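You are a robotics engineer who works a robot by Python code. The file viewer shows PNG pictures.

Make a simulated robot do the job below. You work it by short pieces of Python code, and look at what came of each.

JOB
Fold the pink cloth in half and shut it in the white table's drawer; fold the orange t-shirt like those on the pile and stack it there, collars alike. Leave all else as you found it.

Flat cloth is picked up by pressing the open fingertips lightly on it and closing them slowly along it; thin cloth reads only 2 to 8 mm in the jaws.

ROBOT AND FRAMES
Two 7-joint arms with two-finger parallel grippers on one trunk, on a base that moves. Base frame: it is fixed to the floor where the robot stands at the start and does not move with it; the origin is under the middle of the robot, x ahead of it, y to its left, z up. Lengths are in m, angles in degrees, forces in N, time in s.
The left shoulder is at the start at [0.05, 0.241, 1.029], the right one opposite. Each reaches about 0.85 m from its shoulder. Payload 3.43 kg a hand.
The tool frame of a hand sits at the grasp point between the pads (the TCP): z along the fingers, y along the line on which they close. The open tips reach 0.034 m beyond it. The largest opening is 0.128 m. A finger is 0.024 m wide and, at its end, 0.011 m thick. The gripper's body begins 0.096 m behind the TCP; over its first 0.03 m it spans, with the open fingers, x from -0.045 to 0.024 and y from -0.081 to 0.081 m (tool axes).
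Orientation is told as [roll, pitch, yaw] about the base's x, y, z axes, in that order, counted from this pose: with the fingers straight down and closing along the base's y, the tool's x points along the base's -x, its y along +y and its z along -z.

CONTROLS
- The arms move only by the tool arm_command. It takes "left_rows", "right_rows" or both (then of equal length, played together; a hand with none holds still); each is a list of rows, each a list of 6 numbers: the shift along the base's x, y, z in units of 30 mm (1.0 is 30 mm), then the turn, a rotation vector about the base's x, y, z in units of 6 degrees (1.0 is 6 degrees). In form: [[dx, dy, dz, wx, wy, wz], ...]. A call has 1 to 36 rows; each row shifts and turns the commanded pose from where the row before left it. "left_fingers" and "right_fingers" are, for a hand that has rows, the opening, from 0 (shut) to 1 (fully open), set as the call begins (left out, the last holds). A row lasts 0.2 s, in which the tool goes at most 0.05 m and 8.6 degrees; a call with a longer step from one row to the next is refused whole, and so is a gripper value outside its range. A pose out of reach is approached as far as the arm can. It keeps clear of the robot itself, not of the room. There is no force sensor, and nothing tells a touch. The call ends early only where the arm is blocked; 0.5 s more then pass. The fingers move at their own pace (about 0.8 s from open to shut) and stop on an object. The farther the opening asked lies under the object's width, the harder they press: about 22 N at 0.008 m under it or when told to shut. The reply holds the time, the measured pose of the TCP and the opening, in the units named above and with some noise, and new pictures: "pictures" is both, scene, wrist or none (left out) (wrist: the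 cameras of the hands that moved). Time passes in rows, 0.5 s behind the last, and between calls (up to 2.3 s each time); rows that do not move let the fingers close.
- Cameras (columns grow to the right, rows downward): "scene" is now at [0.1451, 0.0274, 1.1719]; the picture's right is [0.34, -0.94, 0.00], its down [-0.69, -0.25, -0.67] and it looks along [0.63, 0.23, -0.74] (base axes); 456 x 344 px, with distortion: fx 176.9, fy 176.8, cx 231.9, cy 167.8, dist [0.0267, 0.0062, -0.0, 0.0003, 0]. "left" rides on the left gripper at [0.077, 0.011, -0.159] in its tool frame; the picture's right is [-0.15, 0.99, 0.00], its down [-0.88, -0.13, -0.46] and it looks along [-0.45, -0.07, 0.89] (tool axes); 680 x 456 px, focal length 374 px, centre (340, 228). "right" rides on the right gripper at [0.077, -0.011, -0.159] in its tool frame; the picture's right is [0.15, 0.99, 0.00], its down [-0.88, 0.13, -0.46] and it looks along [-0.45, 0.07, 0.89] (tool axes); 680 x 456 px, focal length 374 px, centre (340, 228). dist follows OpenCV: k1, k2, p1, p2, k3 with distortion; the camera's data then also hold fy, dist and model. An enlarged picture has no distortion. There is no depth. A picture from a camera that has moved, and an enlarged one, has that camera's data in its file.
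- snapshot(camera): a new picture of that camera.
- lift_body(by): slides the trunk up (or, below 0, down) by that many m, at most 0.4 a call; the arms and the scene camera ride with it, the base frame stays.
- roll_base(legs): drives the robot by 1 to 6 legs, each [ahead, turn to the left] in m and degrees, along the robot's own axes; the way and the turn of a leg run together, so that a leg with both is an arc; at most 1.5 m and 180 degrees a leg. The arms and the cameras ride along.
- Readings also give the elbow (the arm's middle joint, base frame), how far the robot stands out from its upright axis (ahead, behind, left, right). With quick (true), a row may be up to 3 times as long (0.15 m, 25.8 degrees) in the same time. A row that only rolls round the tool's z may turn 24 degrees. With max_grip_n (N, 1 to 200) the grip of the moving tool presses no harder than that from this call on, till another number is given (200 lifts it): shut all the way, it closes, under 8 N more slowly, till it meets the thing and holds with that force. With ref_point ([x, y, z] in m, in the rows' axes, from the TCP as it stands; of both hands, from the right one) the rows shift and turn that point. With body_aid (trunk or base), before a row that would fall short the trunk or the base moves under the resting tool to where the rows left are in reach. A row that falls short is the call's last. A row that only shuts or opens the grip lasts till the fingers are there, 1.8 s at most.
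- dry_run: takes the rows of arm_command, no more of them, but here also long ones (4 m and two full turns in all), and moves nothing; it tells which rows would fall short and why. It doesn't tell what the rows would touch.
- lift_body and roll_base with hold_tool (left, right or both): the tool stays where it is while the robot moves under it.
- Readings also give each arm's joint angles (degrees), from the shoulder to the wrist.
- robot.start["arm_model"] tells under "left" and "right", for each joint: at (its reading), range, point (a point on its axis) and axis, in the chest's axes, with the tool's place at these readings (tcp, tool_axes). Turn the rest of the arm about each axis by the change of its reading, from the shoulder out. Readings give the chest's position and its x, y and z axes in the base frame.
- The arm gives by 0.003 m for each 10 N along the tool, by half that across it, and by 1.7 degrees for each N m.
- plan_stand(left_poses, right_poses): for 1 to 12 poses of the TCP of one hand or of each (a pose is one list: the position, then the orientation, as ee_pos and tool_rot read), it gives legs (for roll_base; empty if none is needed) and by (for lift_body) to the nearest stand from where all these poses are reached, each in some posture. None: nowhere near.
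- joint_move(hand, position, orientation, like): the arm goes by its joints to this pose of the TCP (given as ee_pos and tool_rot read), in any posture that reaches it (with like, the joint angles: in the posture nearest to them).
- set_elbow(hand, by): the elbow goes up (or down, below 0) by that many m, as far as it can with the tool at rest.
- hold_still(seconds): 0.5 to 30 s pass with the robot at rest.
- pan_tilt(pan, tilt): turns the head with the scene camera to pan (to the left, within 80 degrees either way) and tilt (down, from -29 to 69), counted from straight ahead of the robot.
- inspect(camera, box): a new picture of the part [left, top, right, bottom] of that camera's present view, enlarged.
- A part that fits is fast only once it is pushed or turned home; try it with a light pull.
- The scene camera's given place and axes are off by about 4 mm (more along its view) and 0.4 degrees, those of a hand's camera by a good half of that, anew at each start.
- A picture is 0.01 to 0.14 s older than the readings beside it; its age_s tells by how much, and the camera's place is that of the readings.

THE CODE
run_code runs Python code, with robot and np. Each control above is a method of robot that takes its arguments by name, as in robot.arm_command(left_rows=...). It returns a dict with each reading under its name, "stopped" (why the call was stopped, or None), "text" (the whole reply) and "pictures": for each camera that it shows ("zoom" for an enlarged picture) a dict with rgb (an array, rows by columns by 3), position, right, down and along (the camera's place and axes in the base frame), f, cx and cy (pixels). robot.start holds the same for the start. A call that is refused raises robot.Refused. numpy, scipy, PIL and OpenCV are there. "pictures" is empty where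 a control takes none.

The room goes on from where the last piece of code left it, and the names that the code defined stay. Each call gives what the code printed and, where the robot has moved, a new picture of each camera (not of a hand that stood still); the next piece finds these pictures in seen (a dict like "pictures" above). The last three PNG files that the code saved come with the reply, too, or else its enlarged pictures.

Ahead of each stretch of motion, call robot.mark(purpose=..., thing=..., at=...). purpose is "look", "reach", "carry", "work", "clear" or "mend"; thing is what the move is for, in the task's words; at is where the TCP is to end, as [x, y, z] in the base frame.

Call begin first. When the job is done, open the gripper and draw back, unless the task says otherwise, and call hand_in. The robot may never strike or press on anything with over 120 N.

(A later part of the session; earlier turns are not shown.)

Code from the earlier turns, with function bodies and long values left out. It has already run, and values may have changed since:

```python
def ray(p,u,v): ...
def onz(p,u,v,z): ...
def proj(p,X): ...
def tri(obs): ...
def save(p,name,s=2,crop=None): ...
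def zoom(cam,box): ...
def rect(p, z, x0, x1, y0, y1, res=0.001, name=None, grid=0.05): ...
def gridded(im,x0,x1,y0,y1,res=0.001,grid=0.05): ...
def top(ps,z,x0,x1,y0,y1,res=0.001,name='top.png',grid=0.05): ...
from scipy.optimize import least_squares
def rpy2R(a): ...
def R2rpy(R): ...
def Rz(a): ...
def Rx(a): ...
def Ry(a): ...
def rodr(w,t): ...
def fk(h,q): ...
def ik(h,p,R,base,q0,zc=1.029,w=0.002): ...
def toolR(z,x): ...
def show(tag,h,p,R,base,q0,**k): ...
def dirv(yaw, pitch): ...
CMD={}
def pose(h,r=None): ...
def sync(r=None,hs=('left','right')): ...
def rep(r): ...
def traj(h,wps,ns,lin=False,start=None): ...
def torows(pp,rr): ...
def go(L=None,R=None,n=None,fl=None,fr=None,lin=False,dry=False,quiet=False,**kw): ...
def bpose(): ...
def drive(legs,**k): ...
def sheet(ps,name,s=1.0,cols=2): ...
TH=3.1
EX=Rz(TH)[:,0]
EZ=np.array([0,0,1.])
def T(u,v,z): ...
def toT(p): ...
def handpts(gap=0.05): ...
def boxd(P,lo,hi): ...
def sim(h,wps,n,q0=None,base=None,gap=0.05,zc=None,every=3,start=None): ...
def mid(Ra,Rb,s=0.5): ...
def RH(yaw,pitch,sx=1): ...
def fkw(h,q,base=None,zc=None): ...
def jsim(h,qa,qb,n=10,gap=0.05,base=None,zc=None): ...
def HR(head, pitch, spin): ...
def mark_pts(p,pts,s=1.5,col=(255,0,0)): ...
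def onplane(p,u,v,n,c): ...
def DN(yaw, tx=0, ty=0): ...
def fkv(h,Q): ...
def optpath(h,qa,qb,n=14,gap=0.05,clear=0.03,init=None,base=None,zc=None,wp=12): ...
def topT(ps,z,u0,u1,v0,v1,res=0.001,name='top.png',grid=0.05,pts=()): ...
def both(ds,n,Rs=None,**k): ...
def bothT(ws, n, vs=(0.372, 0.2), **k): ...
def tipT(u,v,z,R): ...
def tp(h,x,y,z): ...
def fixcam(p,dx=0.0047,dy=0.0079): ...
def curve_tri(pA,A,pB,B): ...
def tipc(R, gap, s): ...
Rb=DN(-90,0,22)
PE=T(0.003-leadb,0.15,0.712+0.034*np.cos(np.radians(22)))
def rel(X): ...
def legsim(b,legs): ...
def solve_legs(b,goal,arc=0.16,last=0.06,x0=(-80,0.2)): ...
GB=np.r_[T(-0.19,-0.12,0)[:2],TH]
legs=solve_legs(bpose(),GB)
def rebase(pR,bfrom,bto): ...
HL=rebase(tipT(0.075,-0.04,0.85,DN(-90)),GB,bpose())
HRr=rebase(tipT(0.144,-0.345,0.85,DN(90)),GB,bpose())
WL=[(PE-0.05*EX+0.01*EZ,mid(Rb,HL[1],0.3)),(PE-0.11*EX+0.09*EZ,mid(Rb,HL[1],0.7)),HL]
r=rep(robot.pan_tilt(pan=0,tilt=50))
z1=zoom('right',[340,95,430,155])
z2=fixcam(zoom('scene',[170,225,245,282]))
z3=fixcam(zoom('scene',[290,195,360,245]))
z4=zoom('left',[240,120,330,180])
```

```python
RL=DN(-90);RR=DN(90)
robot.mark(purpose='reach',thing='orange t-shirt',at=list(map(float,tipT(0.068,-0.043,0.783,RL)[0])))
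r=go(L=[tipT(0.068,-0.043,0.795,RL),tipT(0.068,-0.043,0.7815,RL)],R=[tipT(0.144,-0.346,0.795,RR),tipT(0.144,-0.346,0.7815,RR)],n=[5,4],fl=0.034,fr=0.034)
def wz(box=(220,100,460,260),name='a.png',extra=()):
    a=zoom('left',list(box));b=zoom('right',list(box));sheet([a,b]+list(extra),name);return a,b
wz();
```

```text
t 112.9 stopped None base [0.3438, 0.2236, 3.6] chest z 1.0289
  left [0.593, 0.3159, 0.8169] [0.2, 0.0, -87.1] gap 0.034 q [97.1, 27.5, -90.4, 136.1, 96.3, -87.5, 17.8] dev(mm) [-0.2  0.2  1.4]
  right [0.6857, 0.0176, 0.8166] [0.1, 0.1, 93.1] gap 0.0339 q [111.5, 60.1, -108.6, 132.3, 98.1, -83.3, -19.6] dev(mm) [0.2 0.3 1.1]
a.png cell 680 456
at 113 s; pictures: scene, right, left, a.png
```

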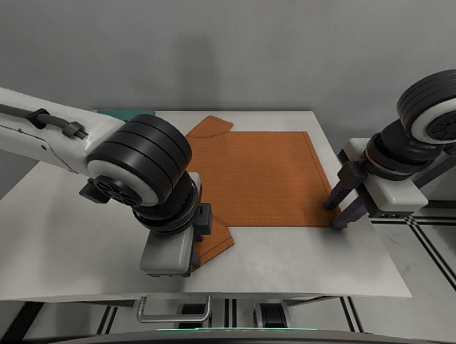

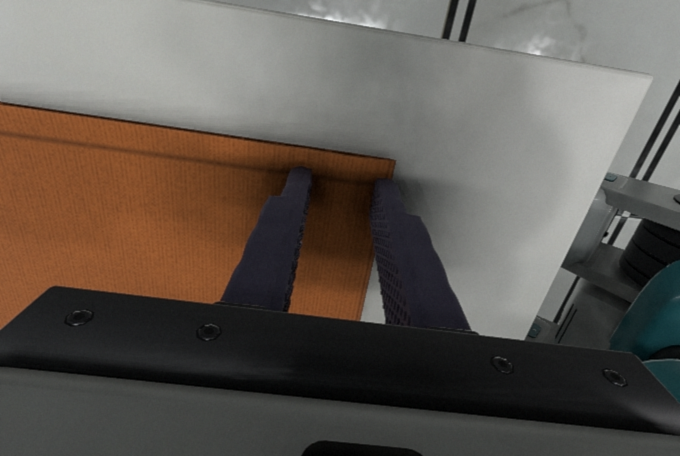

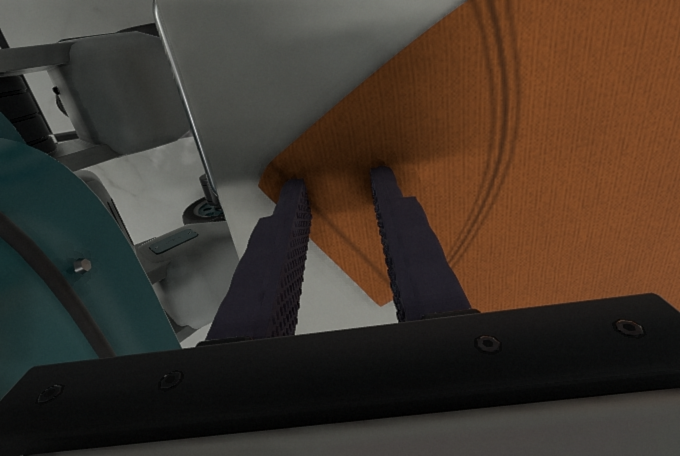

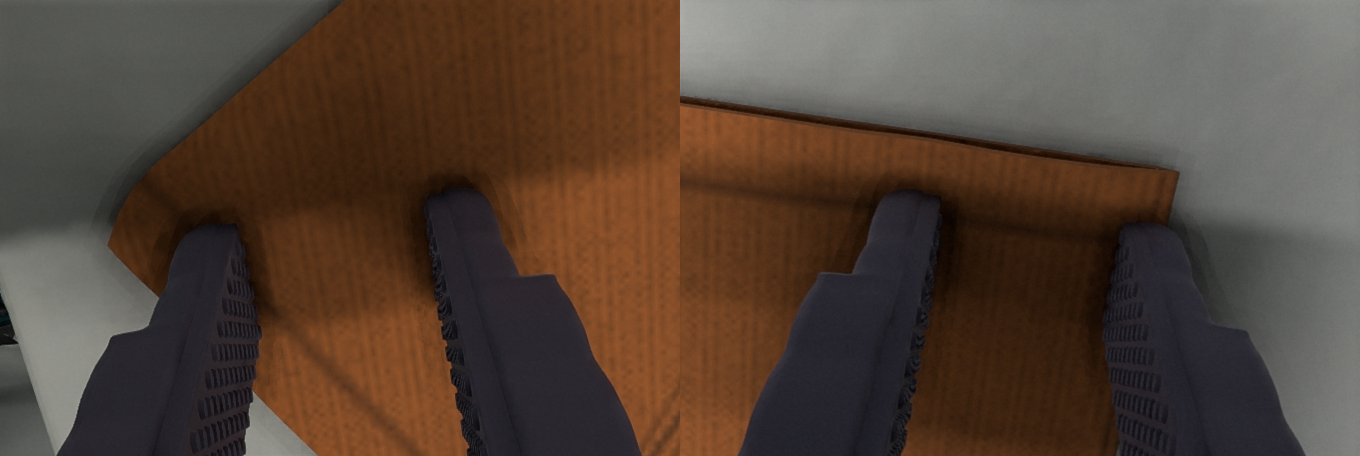

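```python
robot.mark(purpose='work',thing='orange t-shirt',at=list(map(float,CMD['left'][0])))
r=go(L=[tipT(0.068,-0.043,0.7805,RL),(None,None)],R=[tipT(0.144,-0.346,0.7803,RR),(None,None)],n=[1,5],fl=0,fr=0,max_grip_n=7.5,lin=True)
wz();
```

```text
t 115.0 stopped None base [0.3439, 0.2235, 3.6] chest z 1.0288
  left [0.5929, 0.3151, 0.8166] [0.1, 0.0, -87.0] gap 0.0142 q [97.0, 27.3, -90.4, 135.9, 96.3, -87.5, 18.0] dev(mm) [-0.3 -0.6  2.1]
  right [0.6857, 0.0176, 0.8162] [-0.4, 0.1, 93.0] gap 0.0113 q [111.4, 60.3, -108.5, 132.8, 97.5, -83.2, -19.2] dev(mm) [0.2 0.3 1.9]
a.png cell 680 456
at 116 s; pictures: scene, right, left, a.png
```

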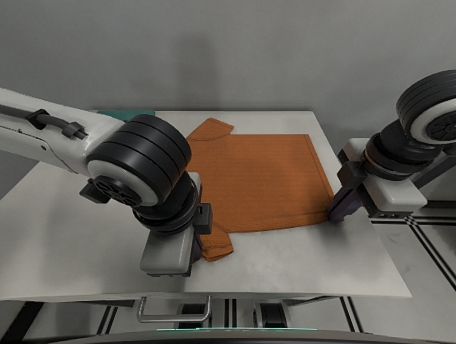

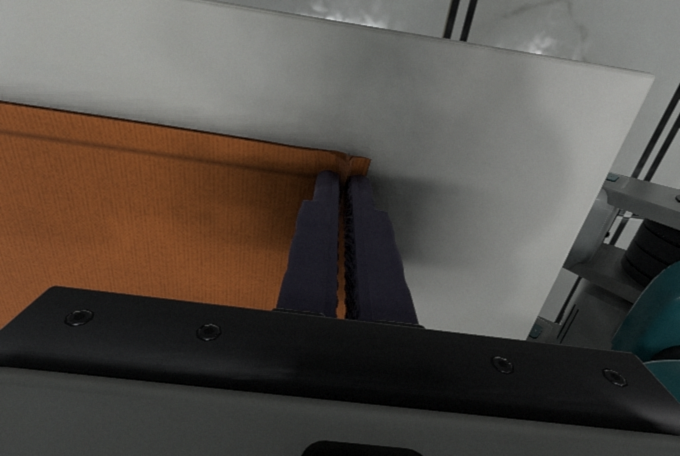

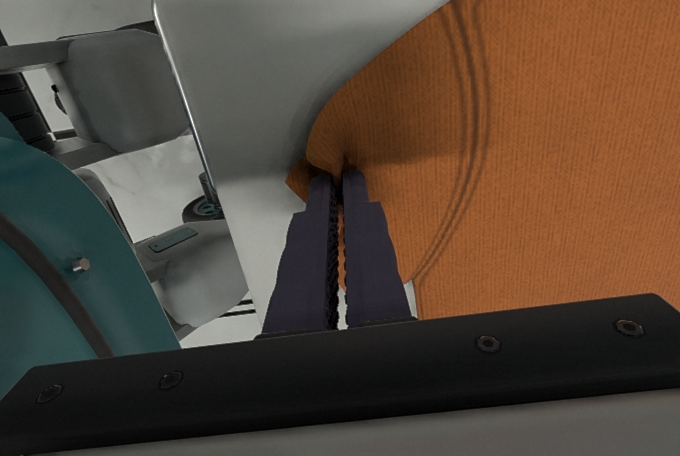

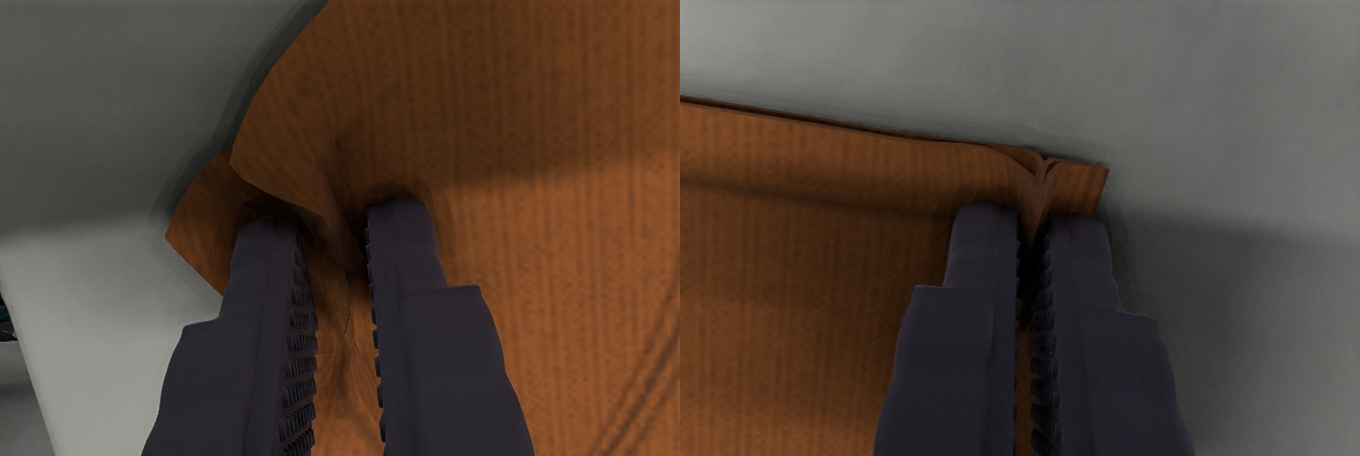

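```python
r=robot.snapshot(camera='scene'); print({k:v for k,v in r.items() if k not in('pictures',)})
def scene_top(z=0.783,name='a.png',boxes=([170,105,350,275],),rng=(-0.02,0.6,-0.47,0.15),res=0.0006):
    ps=[fixcam(zoom('scene',list(b))) for b in boxes]; topT(ps,z,*rng,res,name); return ps
ps=scene_top(); wz(name='b.png');
```

```text
{'stopped': None, 'text': 'taken', 'taken': ''}
b.png cell 680 456
at 116 s; pictures: a.png, b.png
```

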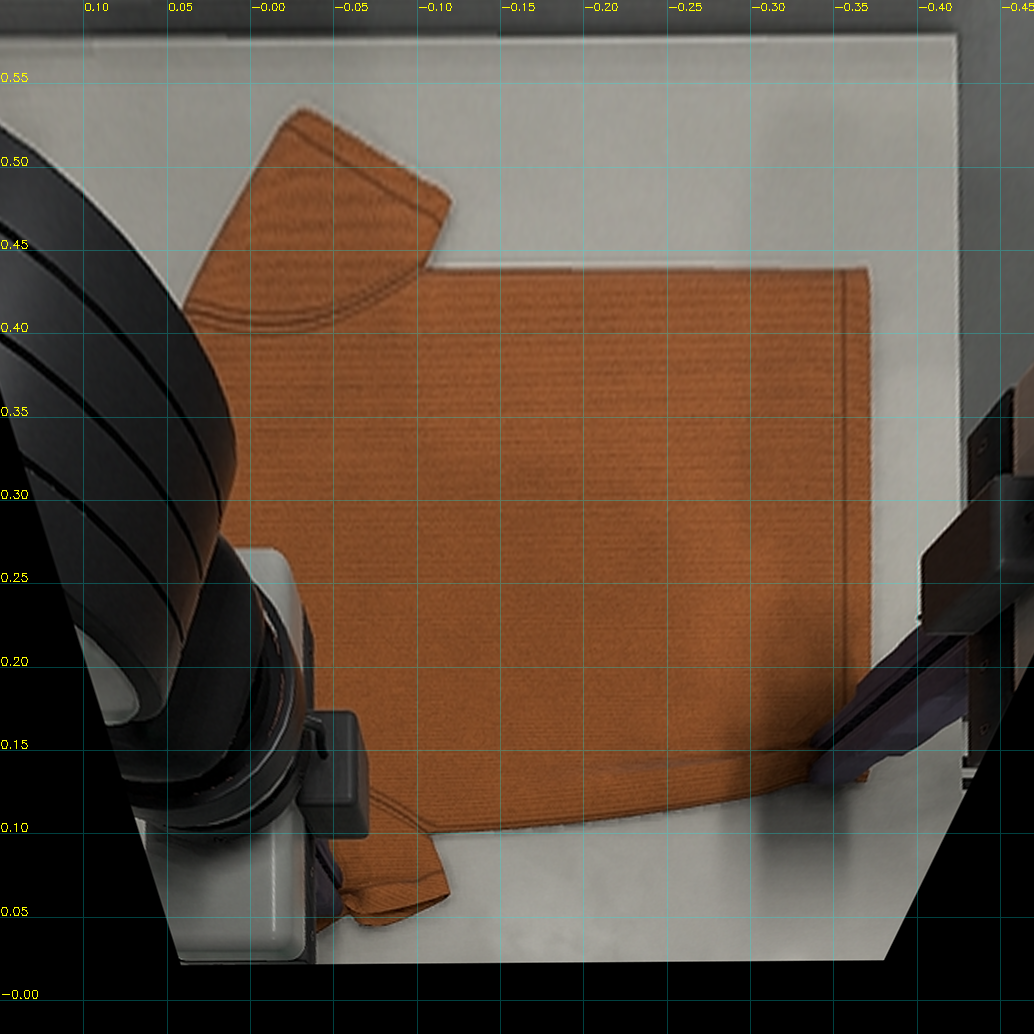

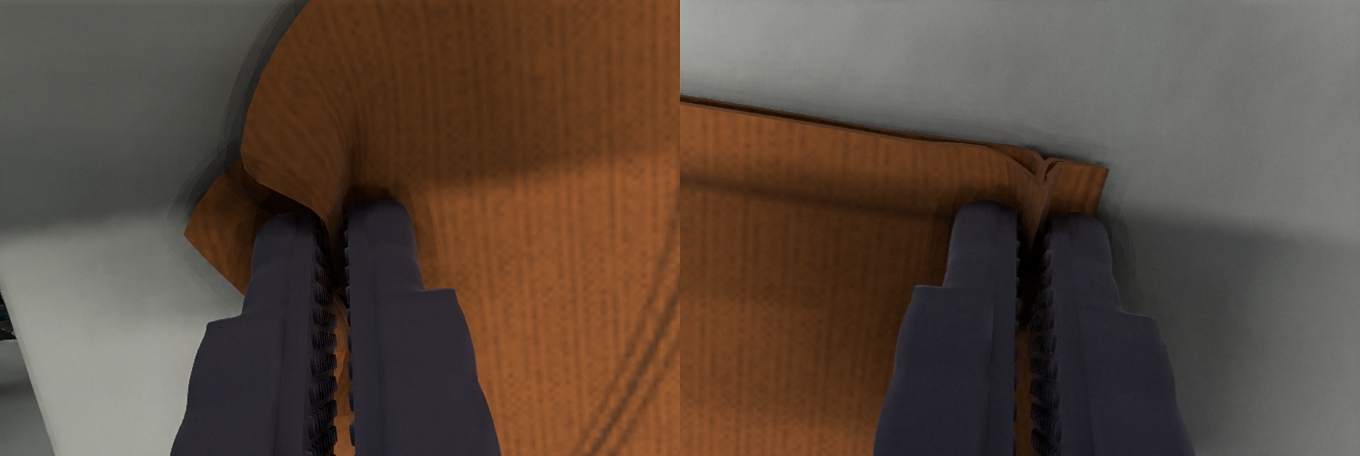

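```python
pl_=[(0.083,0.832),(0.13,0.873),(0.19,0.884),(0.25,0.86),(0.288,0.814)]
pr_=[(0.149,0.802),(0.166,0.818),(0.19,0.825),(0.209,0.819),(0.221,0.808)]
fr_=[0.1,0.3,0.55,0.8,1.0]
WL=[tipT(u,-0.043,z,DN(-90,0,-20*f)) for (u,z),f in zip(pl_,fr_)]
WR=[tipT(u,-0.346,z,DN(90,0,-35*f)) for (u,z),f in zip(pr_,fr_)]
ns=[5,5,5,5,6]
go(L=WL,R=WR,n=ns,dry=True)
robot.mark(purpose='work',thing='orange t-shirt',at=list(map(float,WL[-1][0])))
r=go(L=WL,R=WR,n=ns,fl=0,fr=0,max_grip_n=15)
ps=scene_top(0.788); save(ps[0],'b.png',2)
```

```text
left rows 26 max step 0.015 m 1.0 deg
right rows 26 max step 0.006 m 1.8 deg
every row is in reach
t 121.7 stopped None base [0.3438, 0.2236, 3.6] chest z 1.0283
  left [0.8244, 0.3283, 0.8459] [-19.7, 0.0, -87.2] gap 0.0039 q [95.2, 12.0, -91.5, 61.0, 109.7, -104.9, -39.5] dev(mm) [-0.1  0.  -0. ]
  right [0.7818, 0.0226, 0.8359] [34.8, -0.1, 93.0] gap 0.0045 q [101.5, 33.3, -109.5, 73.7, 124.9, -107.7, -50.4] dev(mm) [-0.1  0.1  0. ]
at 122 s; pictures: scene, right, left, a.png, b.png
```

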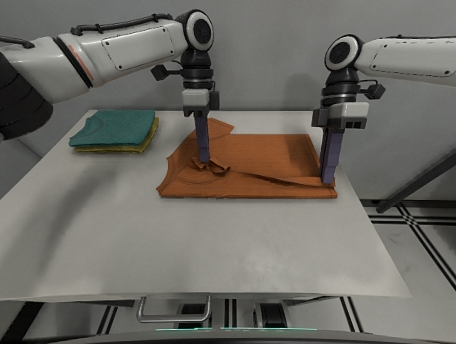

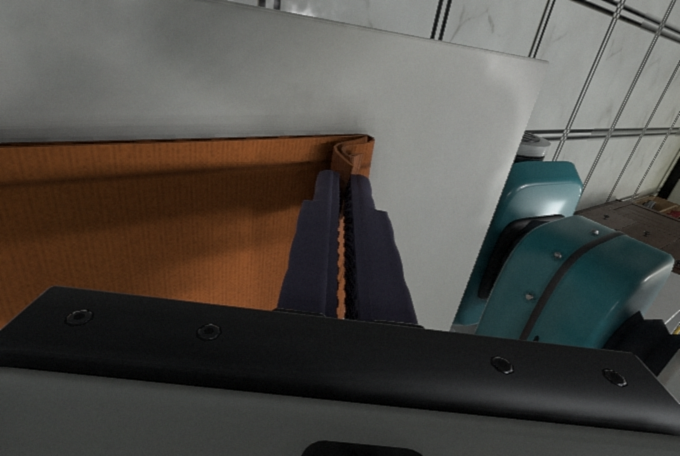

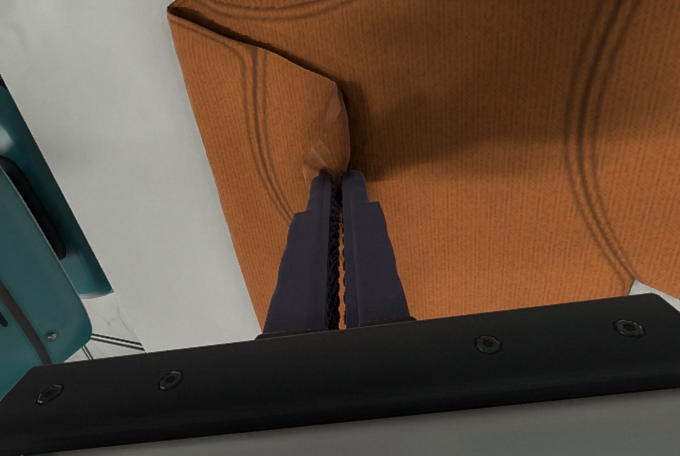

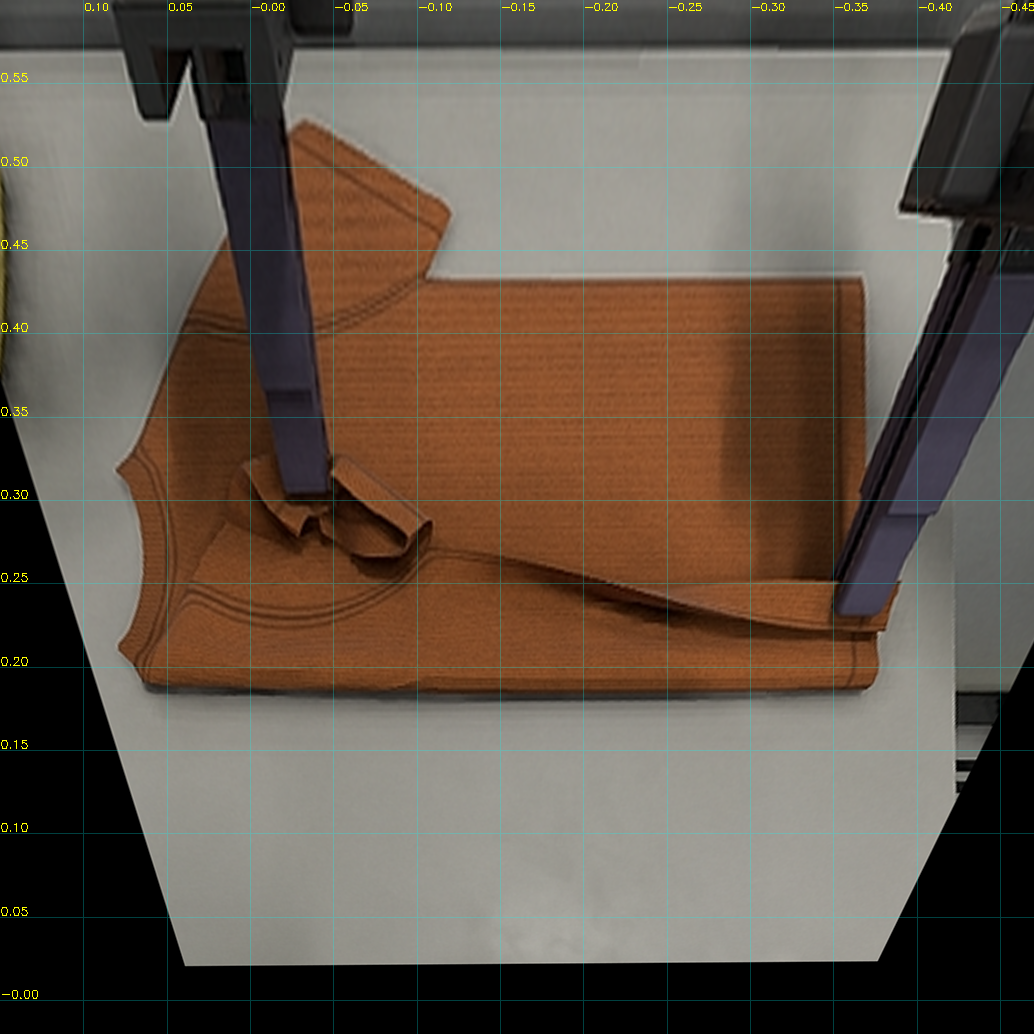

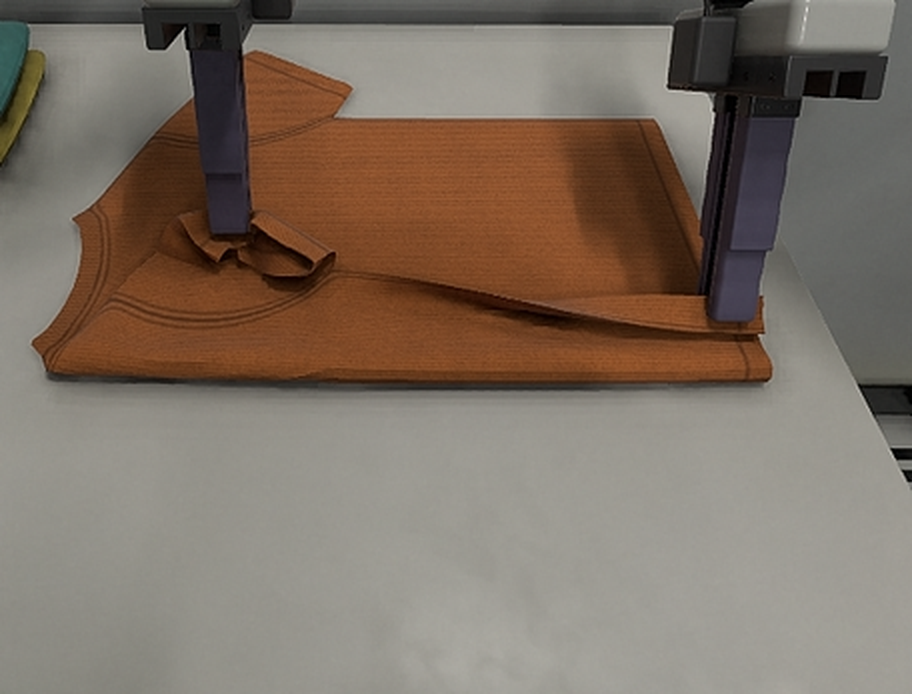

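```python
robot.mark(purpose='clear',thing='orange t-shirt',at=list(map(float,tipT(0.30,-0.043,0.82,DN(-90,0,-20))[0])))
r=go(L=[tipT(0.294,-0.043,0.815,DN(-90,0,-20))],R=[tipT(0.226,-0.346,0.814,DN(90,0,-35))],n=4,fl=0.05,fr=0.05,max_grip_n=200)
ps=scene_top(0.788); save(ps[0],'b.png',2)
```

```text
t 123.8 stopped None base [0.3438, 0.2236, 3.6] chest z 1.0283
  left [0.8312, 0.3291, 0.8468] [-20.2, -0.1, -86.7] gap 0.05 q [95.1, 10.8, -91.4, 57.6, 109.6, -105.8, -41.0] dev(mm) [ 0.7  0.5 -0.1]
  right [0.7865, 0.0225, 0.8424] [34.8, -0.2, 93.0] gap 0.0504 q [101.8, 32.7, -109.1, 72.1, 124.9, -108.8, -50.9] dev(mm) [-0.4 -0.3  0.5]
at 124 s; pictures: scene, right, left, a.png, b.png
```

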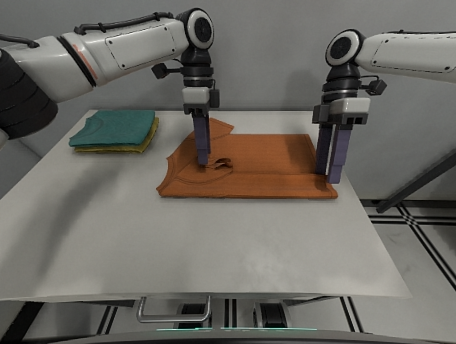

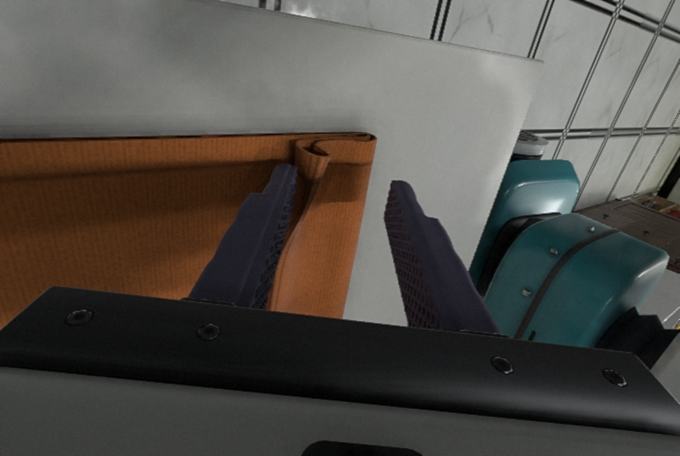

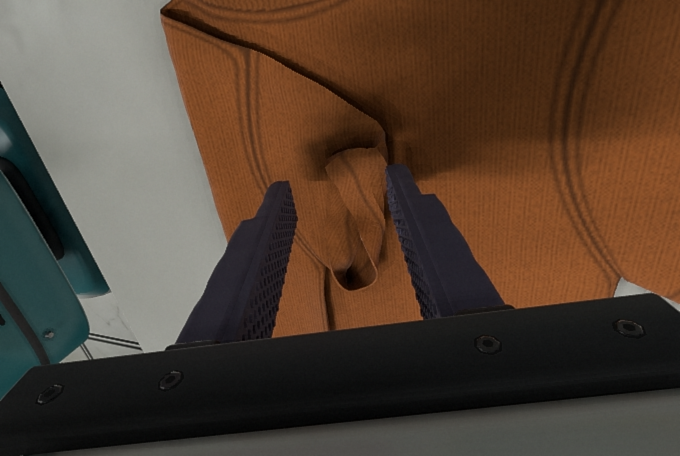

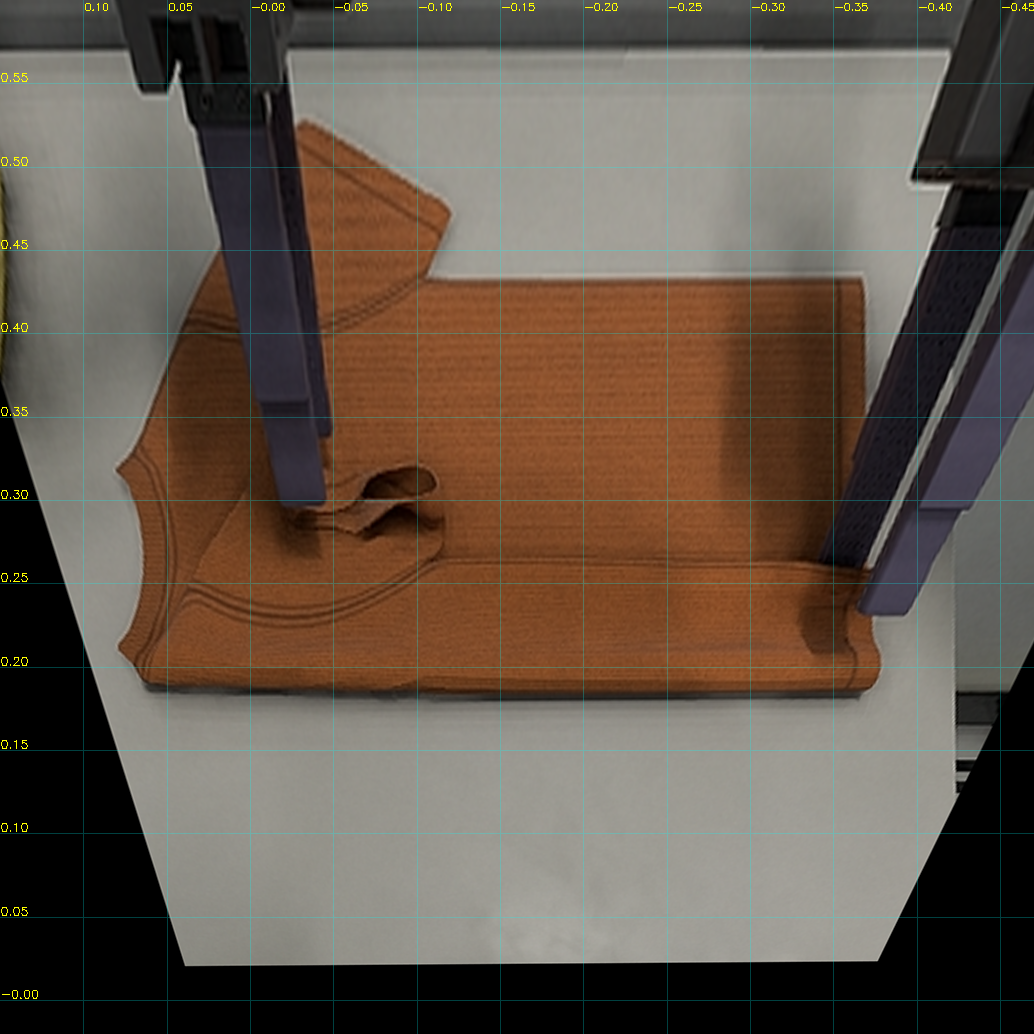

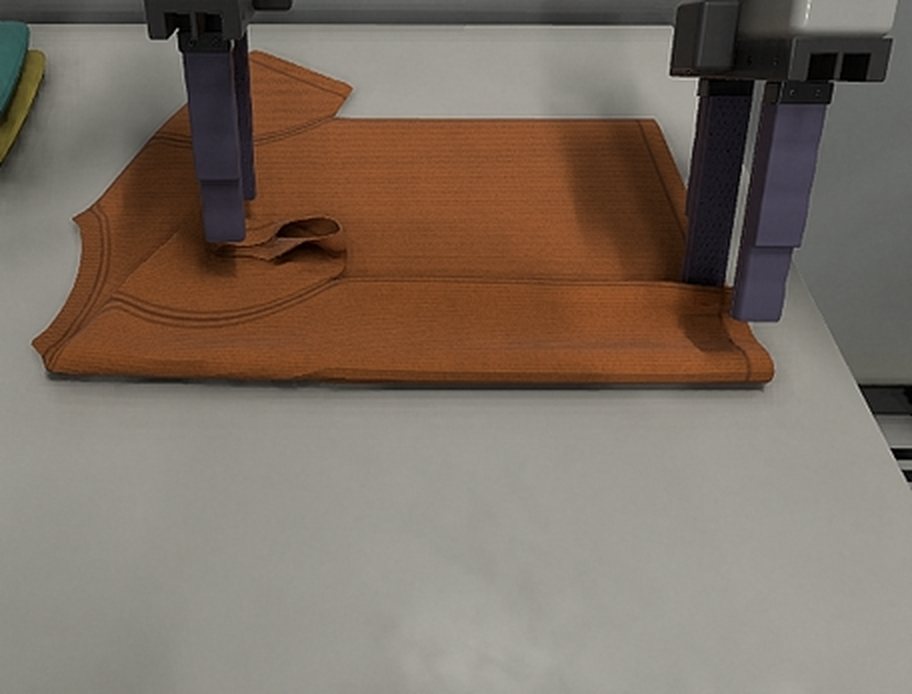

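```python
Rs=DN(-90,0,8)
WL=[tipT(0.288,-0.047,0.808,DN(-90,0,-4)),tipT(0.29,-0.05,0.7955,Rs),tipT(0.33,-0.05,0.7955,Rs),tipT(0.385,-0.05,0.797,Rs),tipT(0.41,-0.055,0.83,Rs)]
WR=[tipT(0.245,-0.346,0.824,DN(90,0,-28)),tipT(0.275,-0.346,0.833,DN(90,0,-20)),tipT(0.33,-0.346,0.836,DN(90,0,-10)),tipT(0.385,-0.346,0.83,DN(90,0,-2)),tipT(0.412,-0.346,0.82,RR)]
ns=[3,3,5,6,4]
go(L=WL,R=WR,n=ns,dry=True)
robot.mark(purpose='work',thing='orange t-shirt',at=list(map(float,WL[-1][0])))
r=go(L=WL,R=WR,n=ns)
ps=scene_top(0.786); save(ps[0],'b.png',2)
```

```text
left rows 21 max step 0.013 m 5.3 deg
right rows 21 max step 0.010 m 2.7 deg
every row is in reach
t 128.5 stopped None base [0.3438, 0.2235, 3.6] chest z 1.0296
  left [0.9311, 0.3217, 0.8644] [7.7, 0.2, -86.8] gap 0.05 q [99.2, 10.2, -93.0, 60.1, 92.6, -88.4, -40.5] dev(mm) [ 0.5 -0.3  0.7]
  right [0.9531, 0.0317, 0.8543] [0.2, -0.1, 93.2] gap 0.0504 q [104.0, 26.3, -106.3, 57.9, 106.0, -88.5, -60.1] dev(mm) [-0.  -0.1  0.3]
at 129 s; pictures: scene, right, left, a.png, b.png
```

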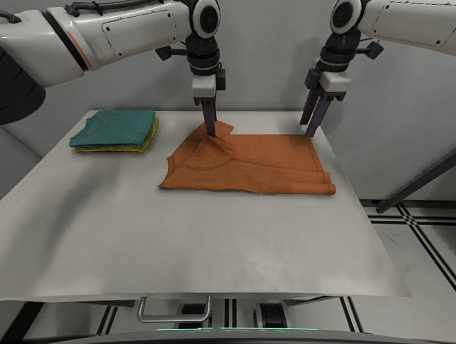

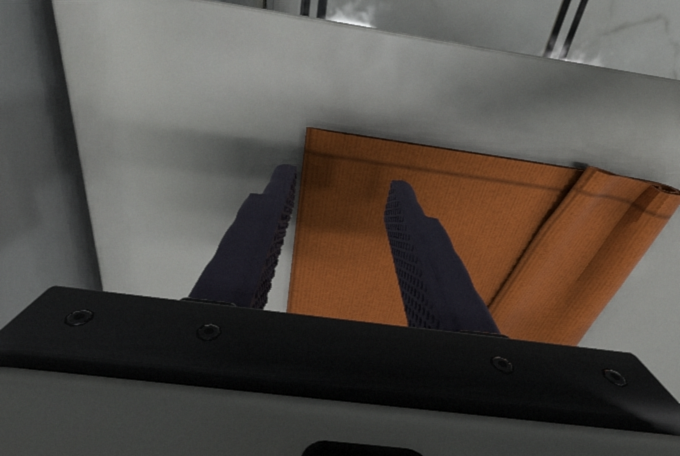

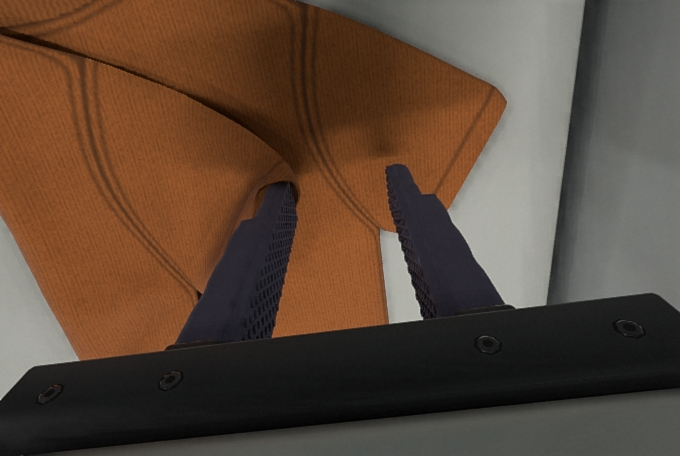

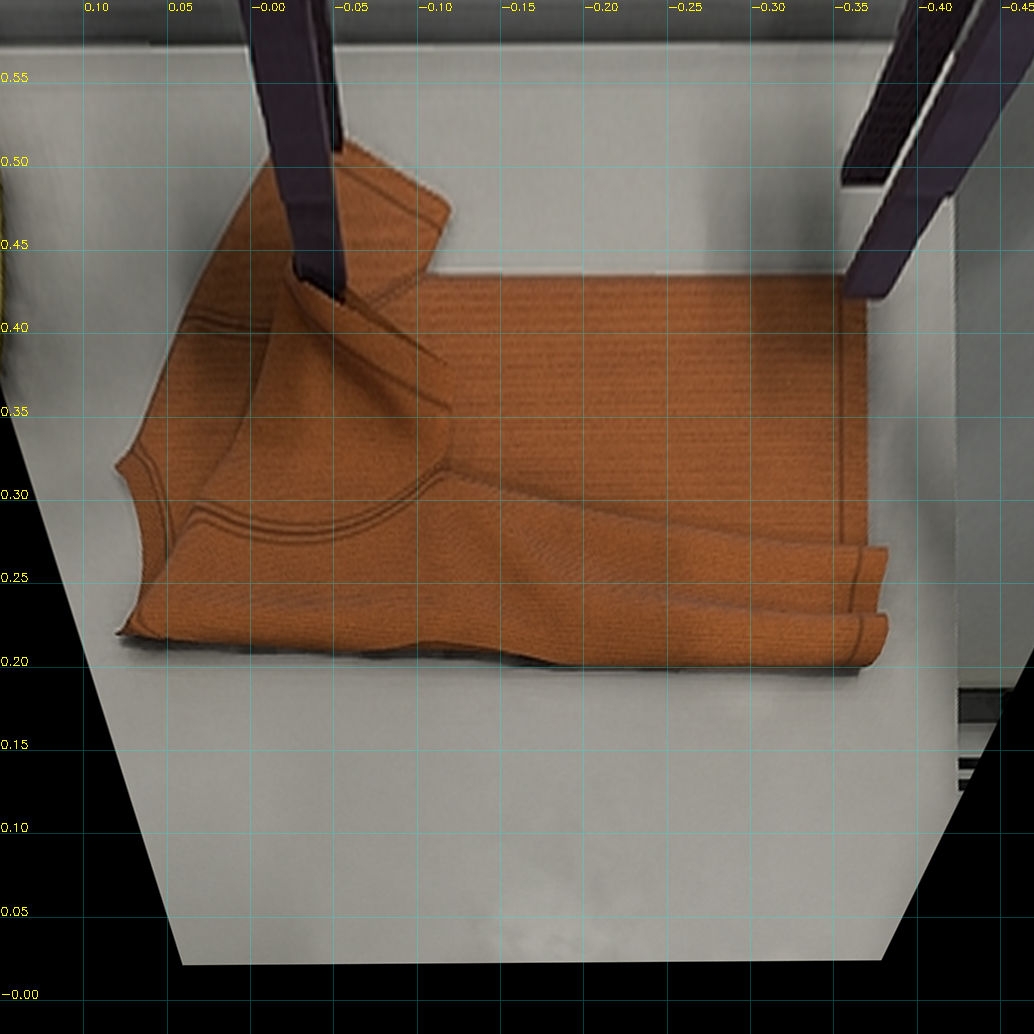

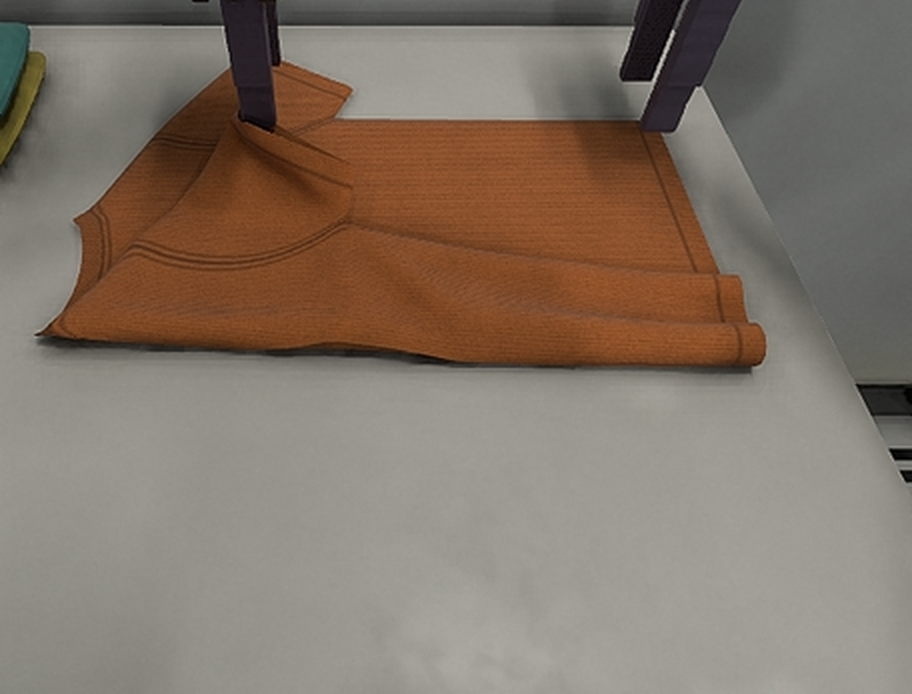

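```python
a=zoom('left',[200,120,380,260]); b=zoom('scene',[190,115,240,155]); c=zoom('right',[520,130,680,260])
save(a,'a.png',1.4);save(b,'b.png',2);save(c,'c.png',1.2)
```

```text
at 129 s; pictures: a.png, b.png, c.png
```

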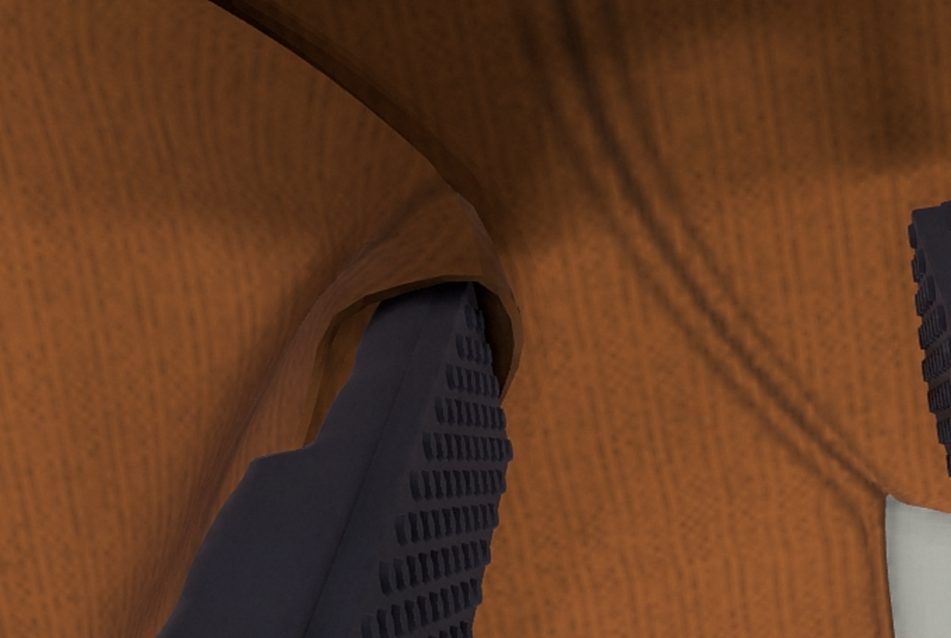

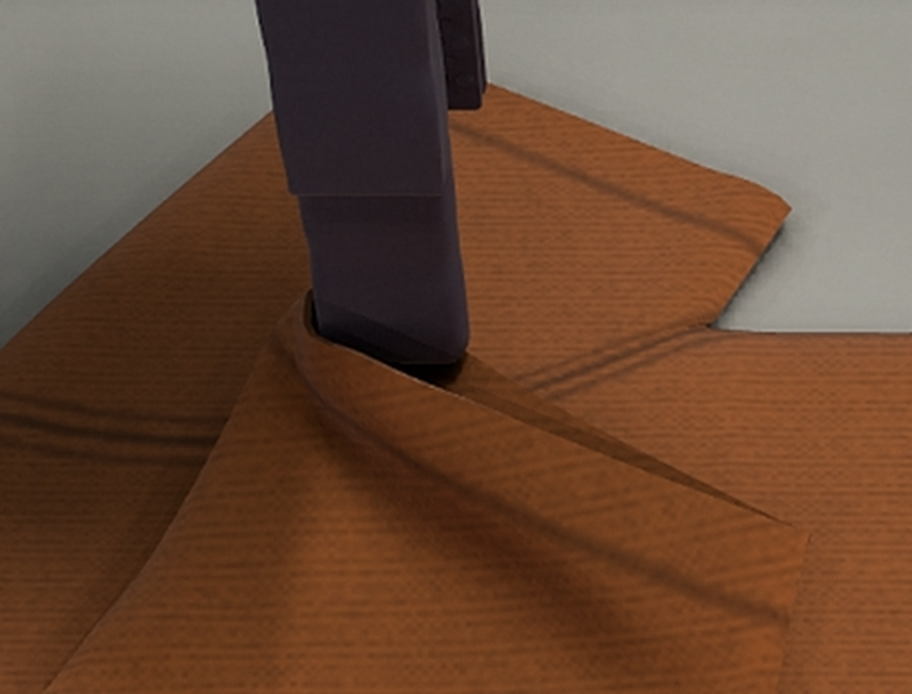

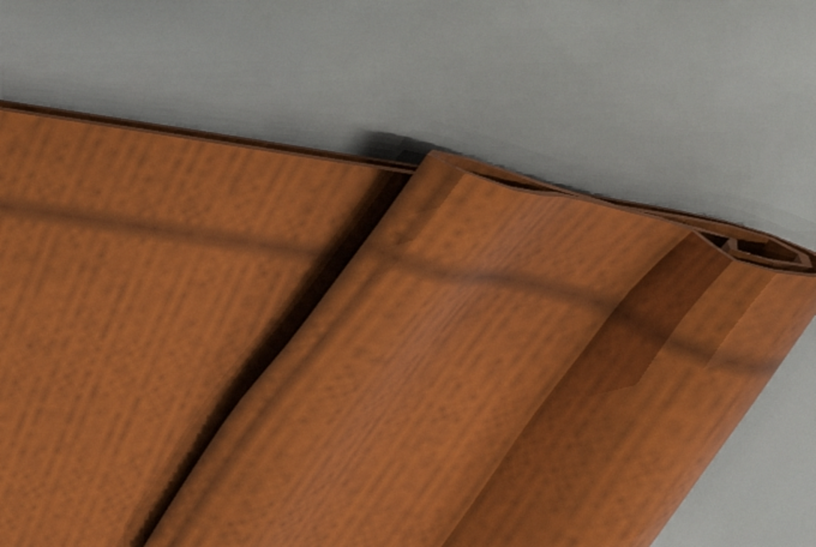

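```python
robot.mark(purpose='mend',thing='orange t-shirt',at=list(map(float,tipT(0.395,-0.053,0.825,Rs)[0])))
r=go(L=[tipT(0.41,-0.055,0.829,Rs),tipT(0.396,-0.053,0.825,Rs)],n=[2,3],fl=0,max_grip_n=15,lin=True)
a=zoom('left',[240,110,420,250]); save(a,'a.png',1.2)
ps=scene_top(0.786,name='c.png'); save(ps[0],'b.png',2)
```

```text
t 131.9 stopped None base [0.3438, 0.2236, 3.6] chest z 1.0296
  left [0.9174, 0.3236, 0.8592] [7.9, 0.2, -86.7] gap 0.0018 q [98.9, 12.9, -93.0, 66.0, 92.0, -88.0, -37.2] dev(mm) [0.8 0.4 0.5]
  right [0.9529, 0.032, 0.8541] [0.1, -0.1, 93.2] gap 0.0504 q [104.0, 26.4, -106.3, 58.1, 106.0, -88.4, -60.0] dev(mm) [-0.2  0.2  0.1]
at 132 s; pictures: scene, left, a.png, c.png, b.png
```

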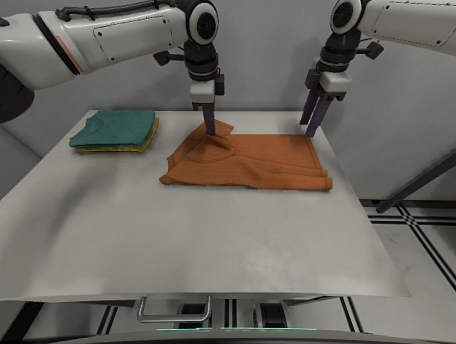

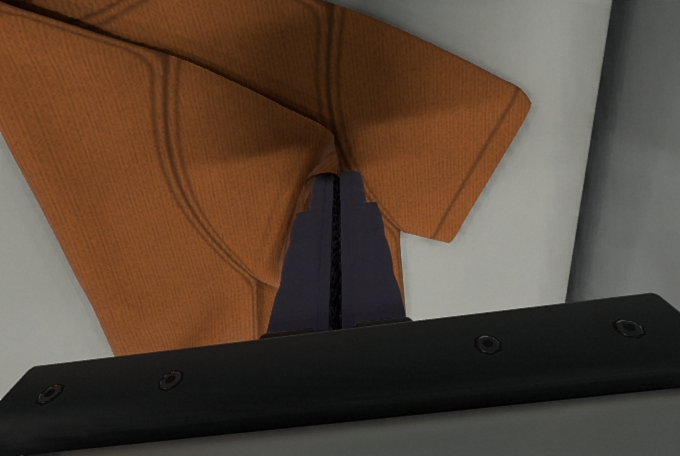

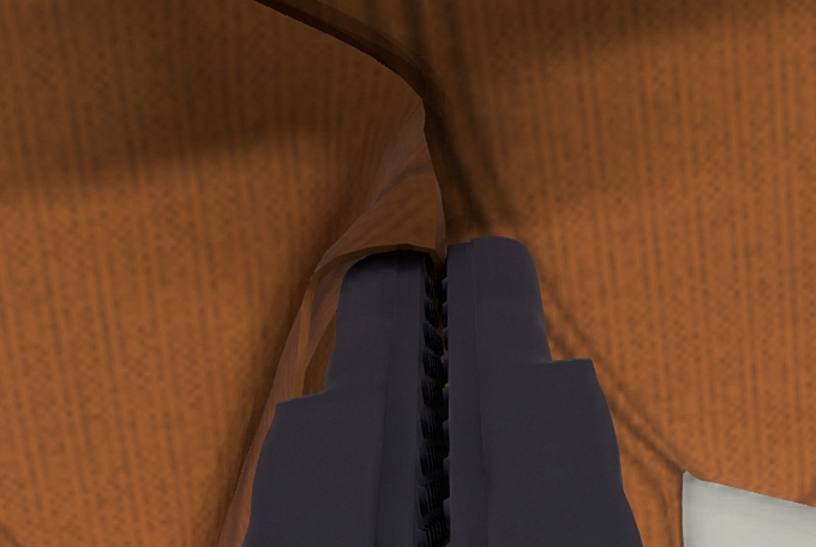

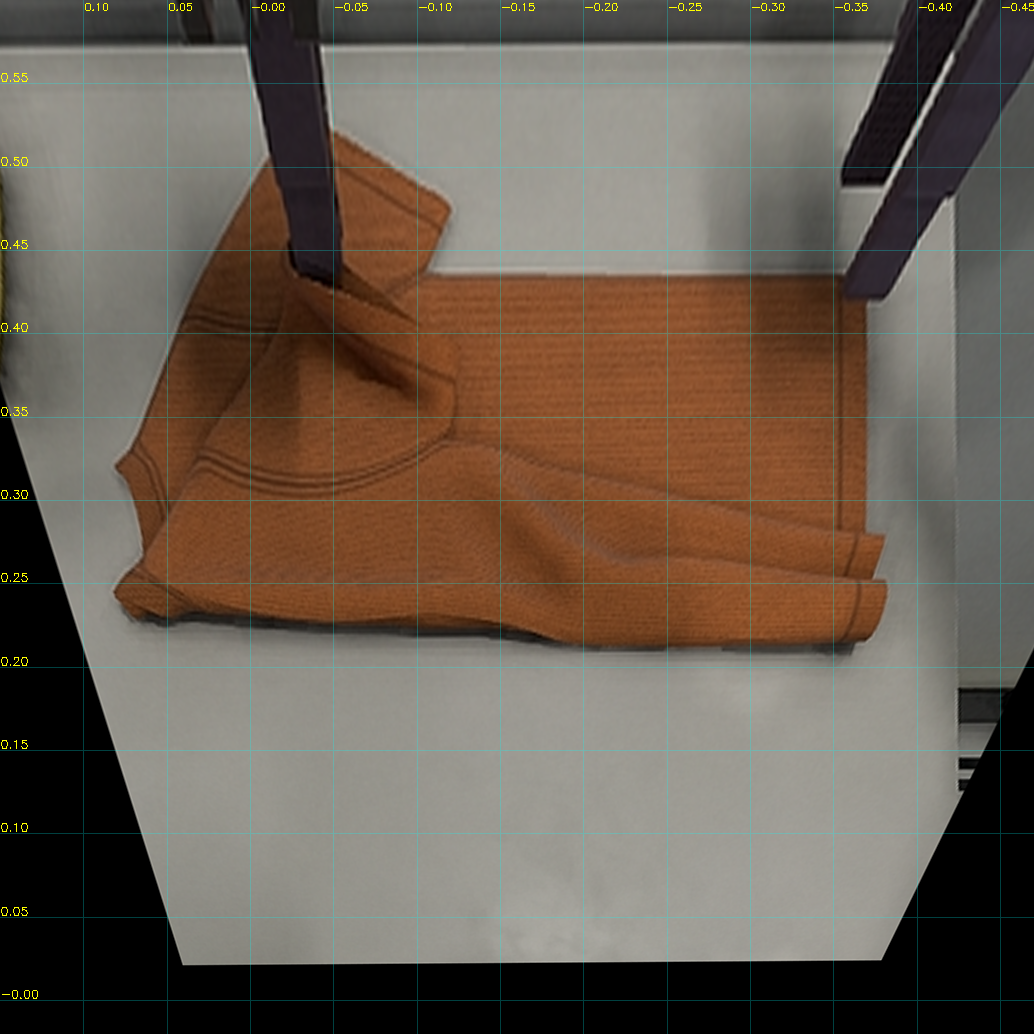

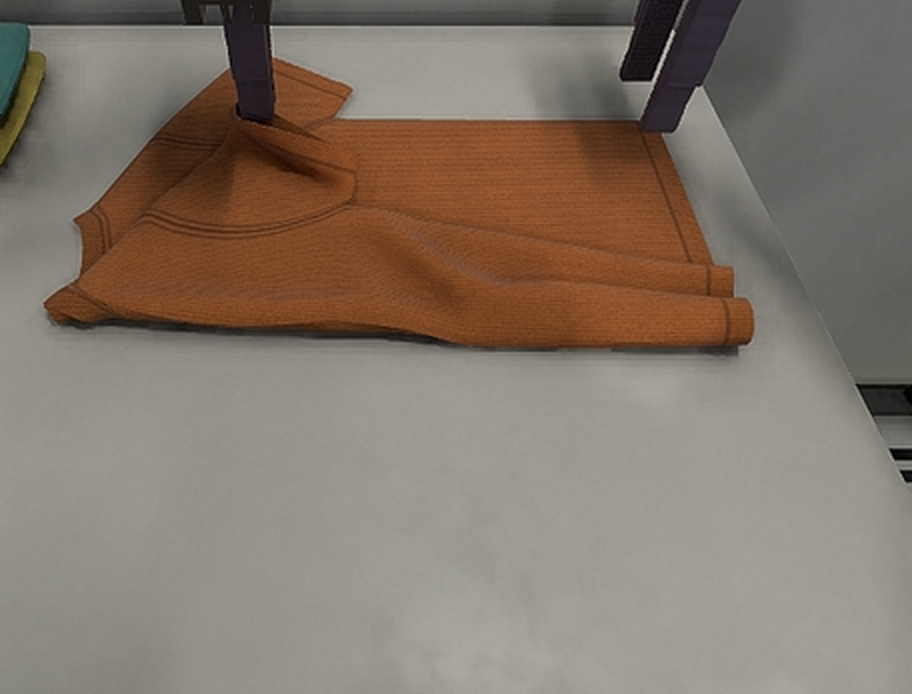

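```python
WL=[tipT(u,v,z,DN(-90,0,a_)) for u,v,z,a_ in ((0.375,-0.048,0.88,8),(0.33,-0.043,0.932,8),(0.27,-0.038,0.962,8),(0.21,-0.035,0.955,10),(0.165,-0.035,0.93,12))]
ns=[4,4,4,4,5]
go(L=WL,n=ns,dry=True)
robot.mark(purpose='mend',thing='orange t-shirt',at=list(map(float,WL[-1][0])))
r=go(L=WL,n=ns)
ps=scene_top(0.786,name='c.png'); save(ps[0],'b.png',2)
```

```text
left rows 21 max step 0.018 m 0.5 deg
every row is in reach
t 137.0 stopped None base [0.3438, 0.2236, 3.6] chest z 1.0294
  left [0.6828, 0.3286, 0.9634] [11.7, 0.0, -86.8] gap 0.0018 q [116.8, 30.5, -83.1, 120.4, 108.7, -95.7, 1.3] dev(mm) [0.2 0.  0.1]
  right [0.9529, 0.0319, 0.8541] [0.1, -0.1, 93.2] gap 0.0504 q [104.0, 26.4, -106.3, 58.1, 106.0, -88.4, -60.0] dev(mm) [-0.2  0.1  0.1]
at 138 s; pictures: scene, left, c.png, b.png
```

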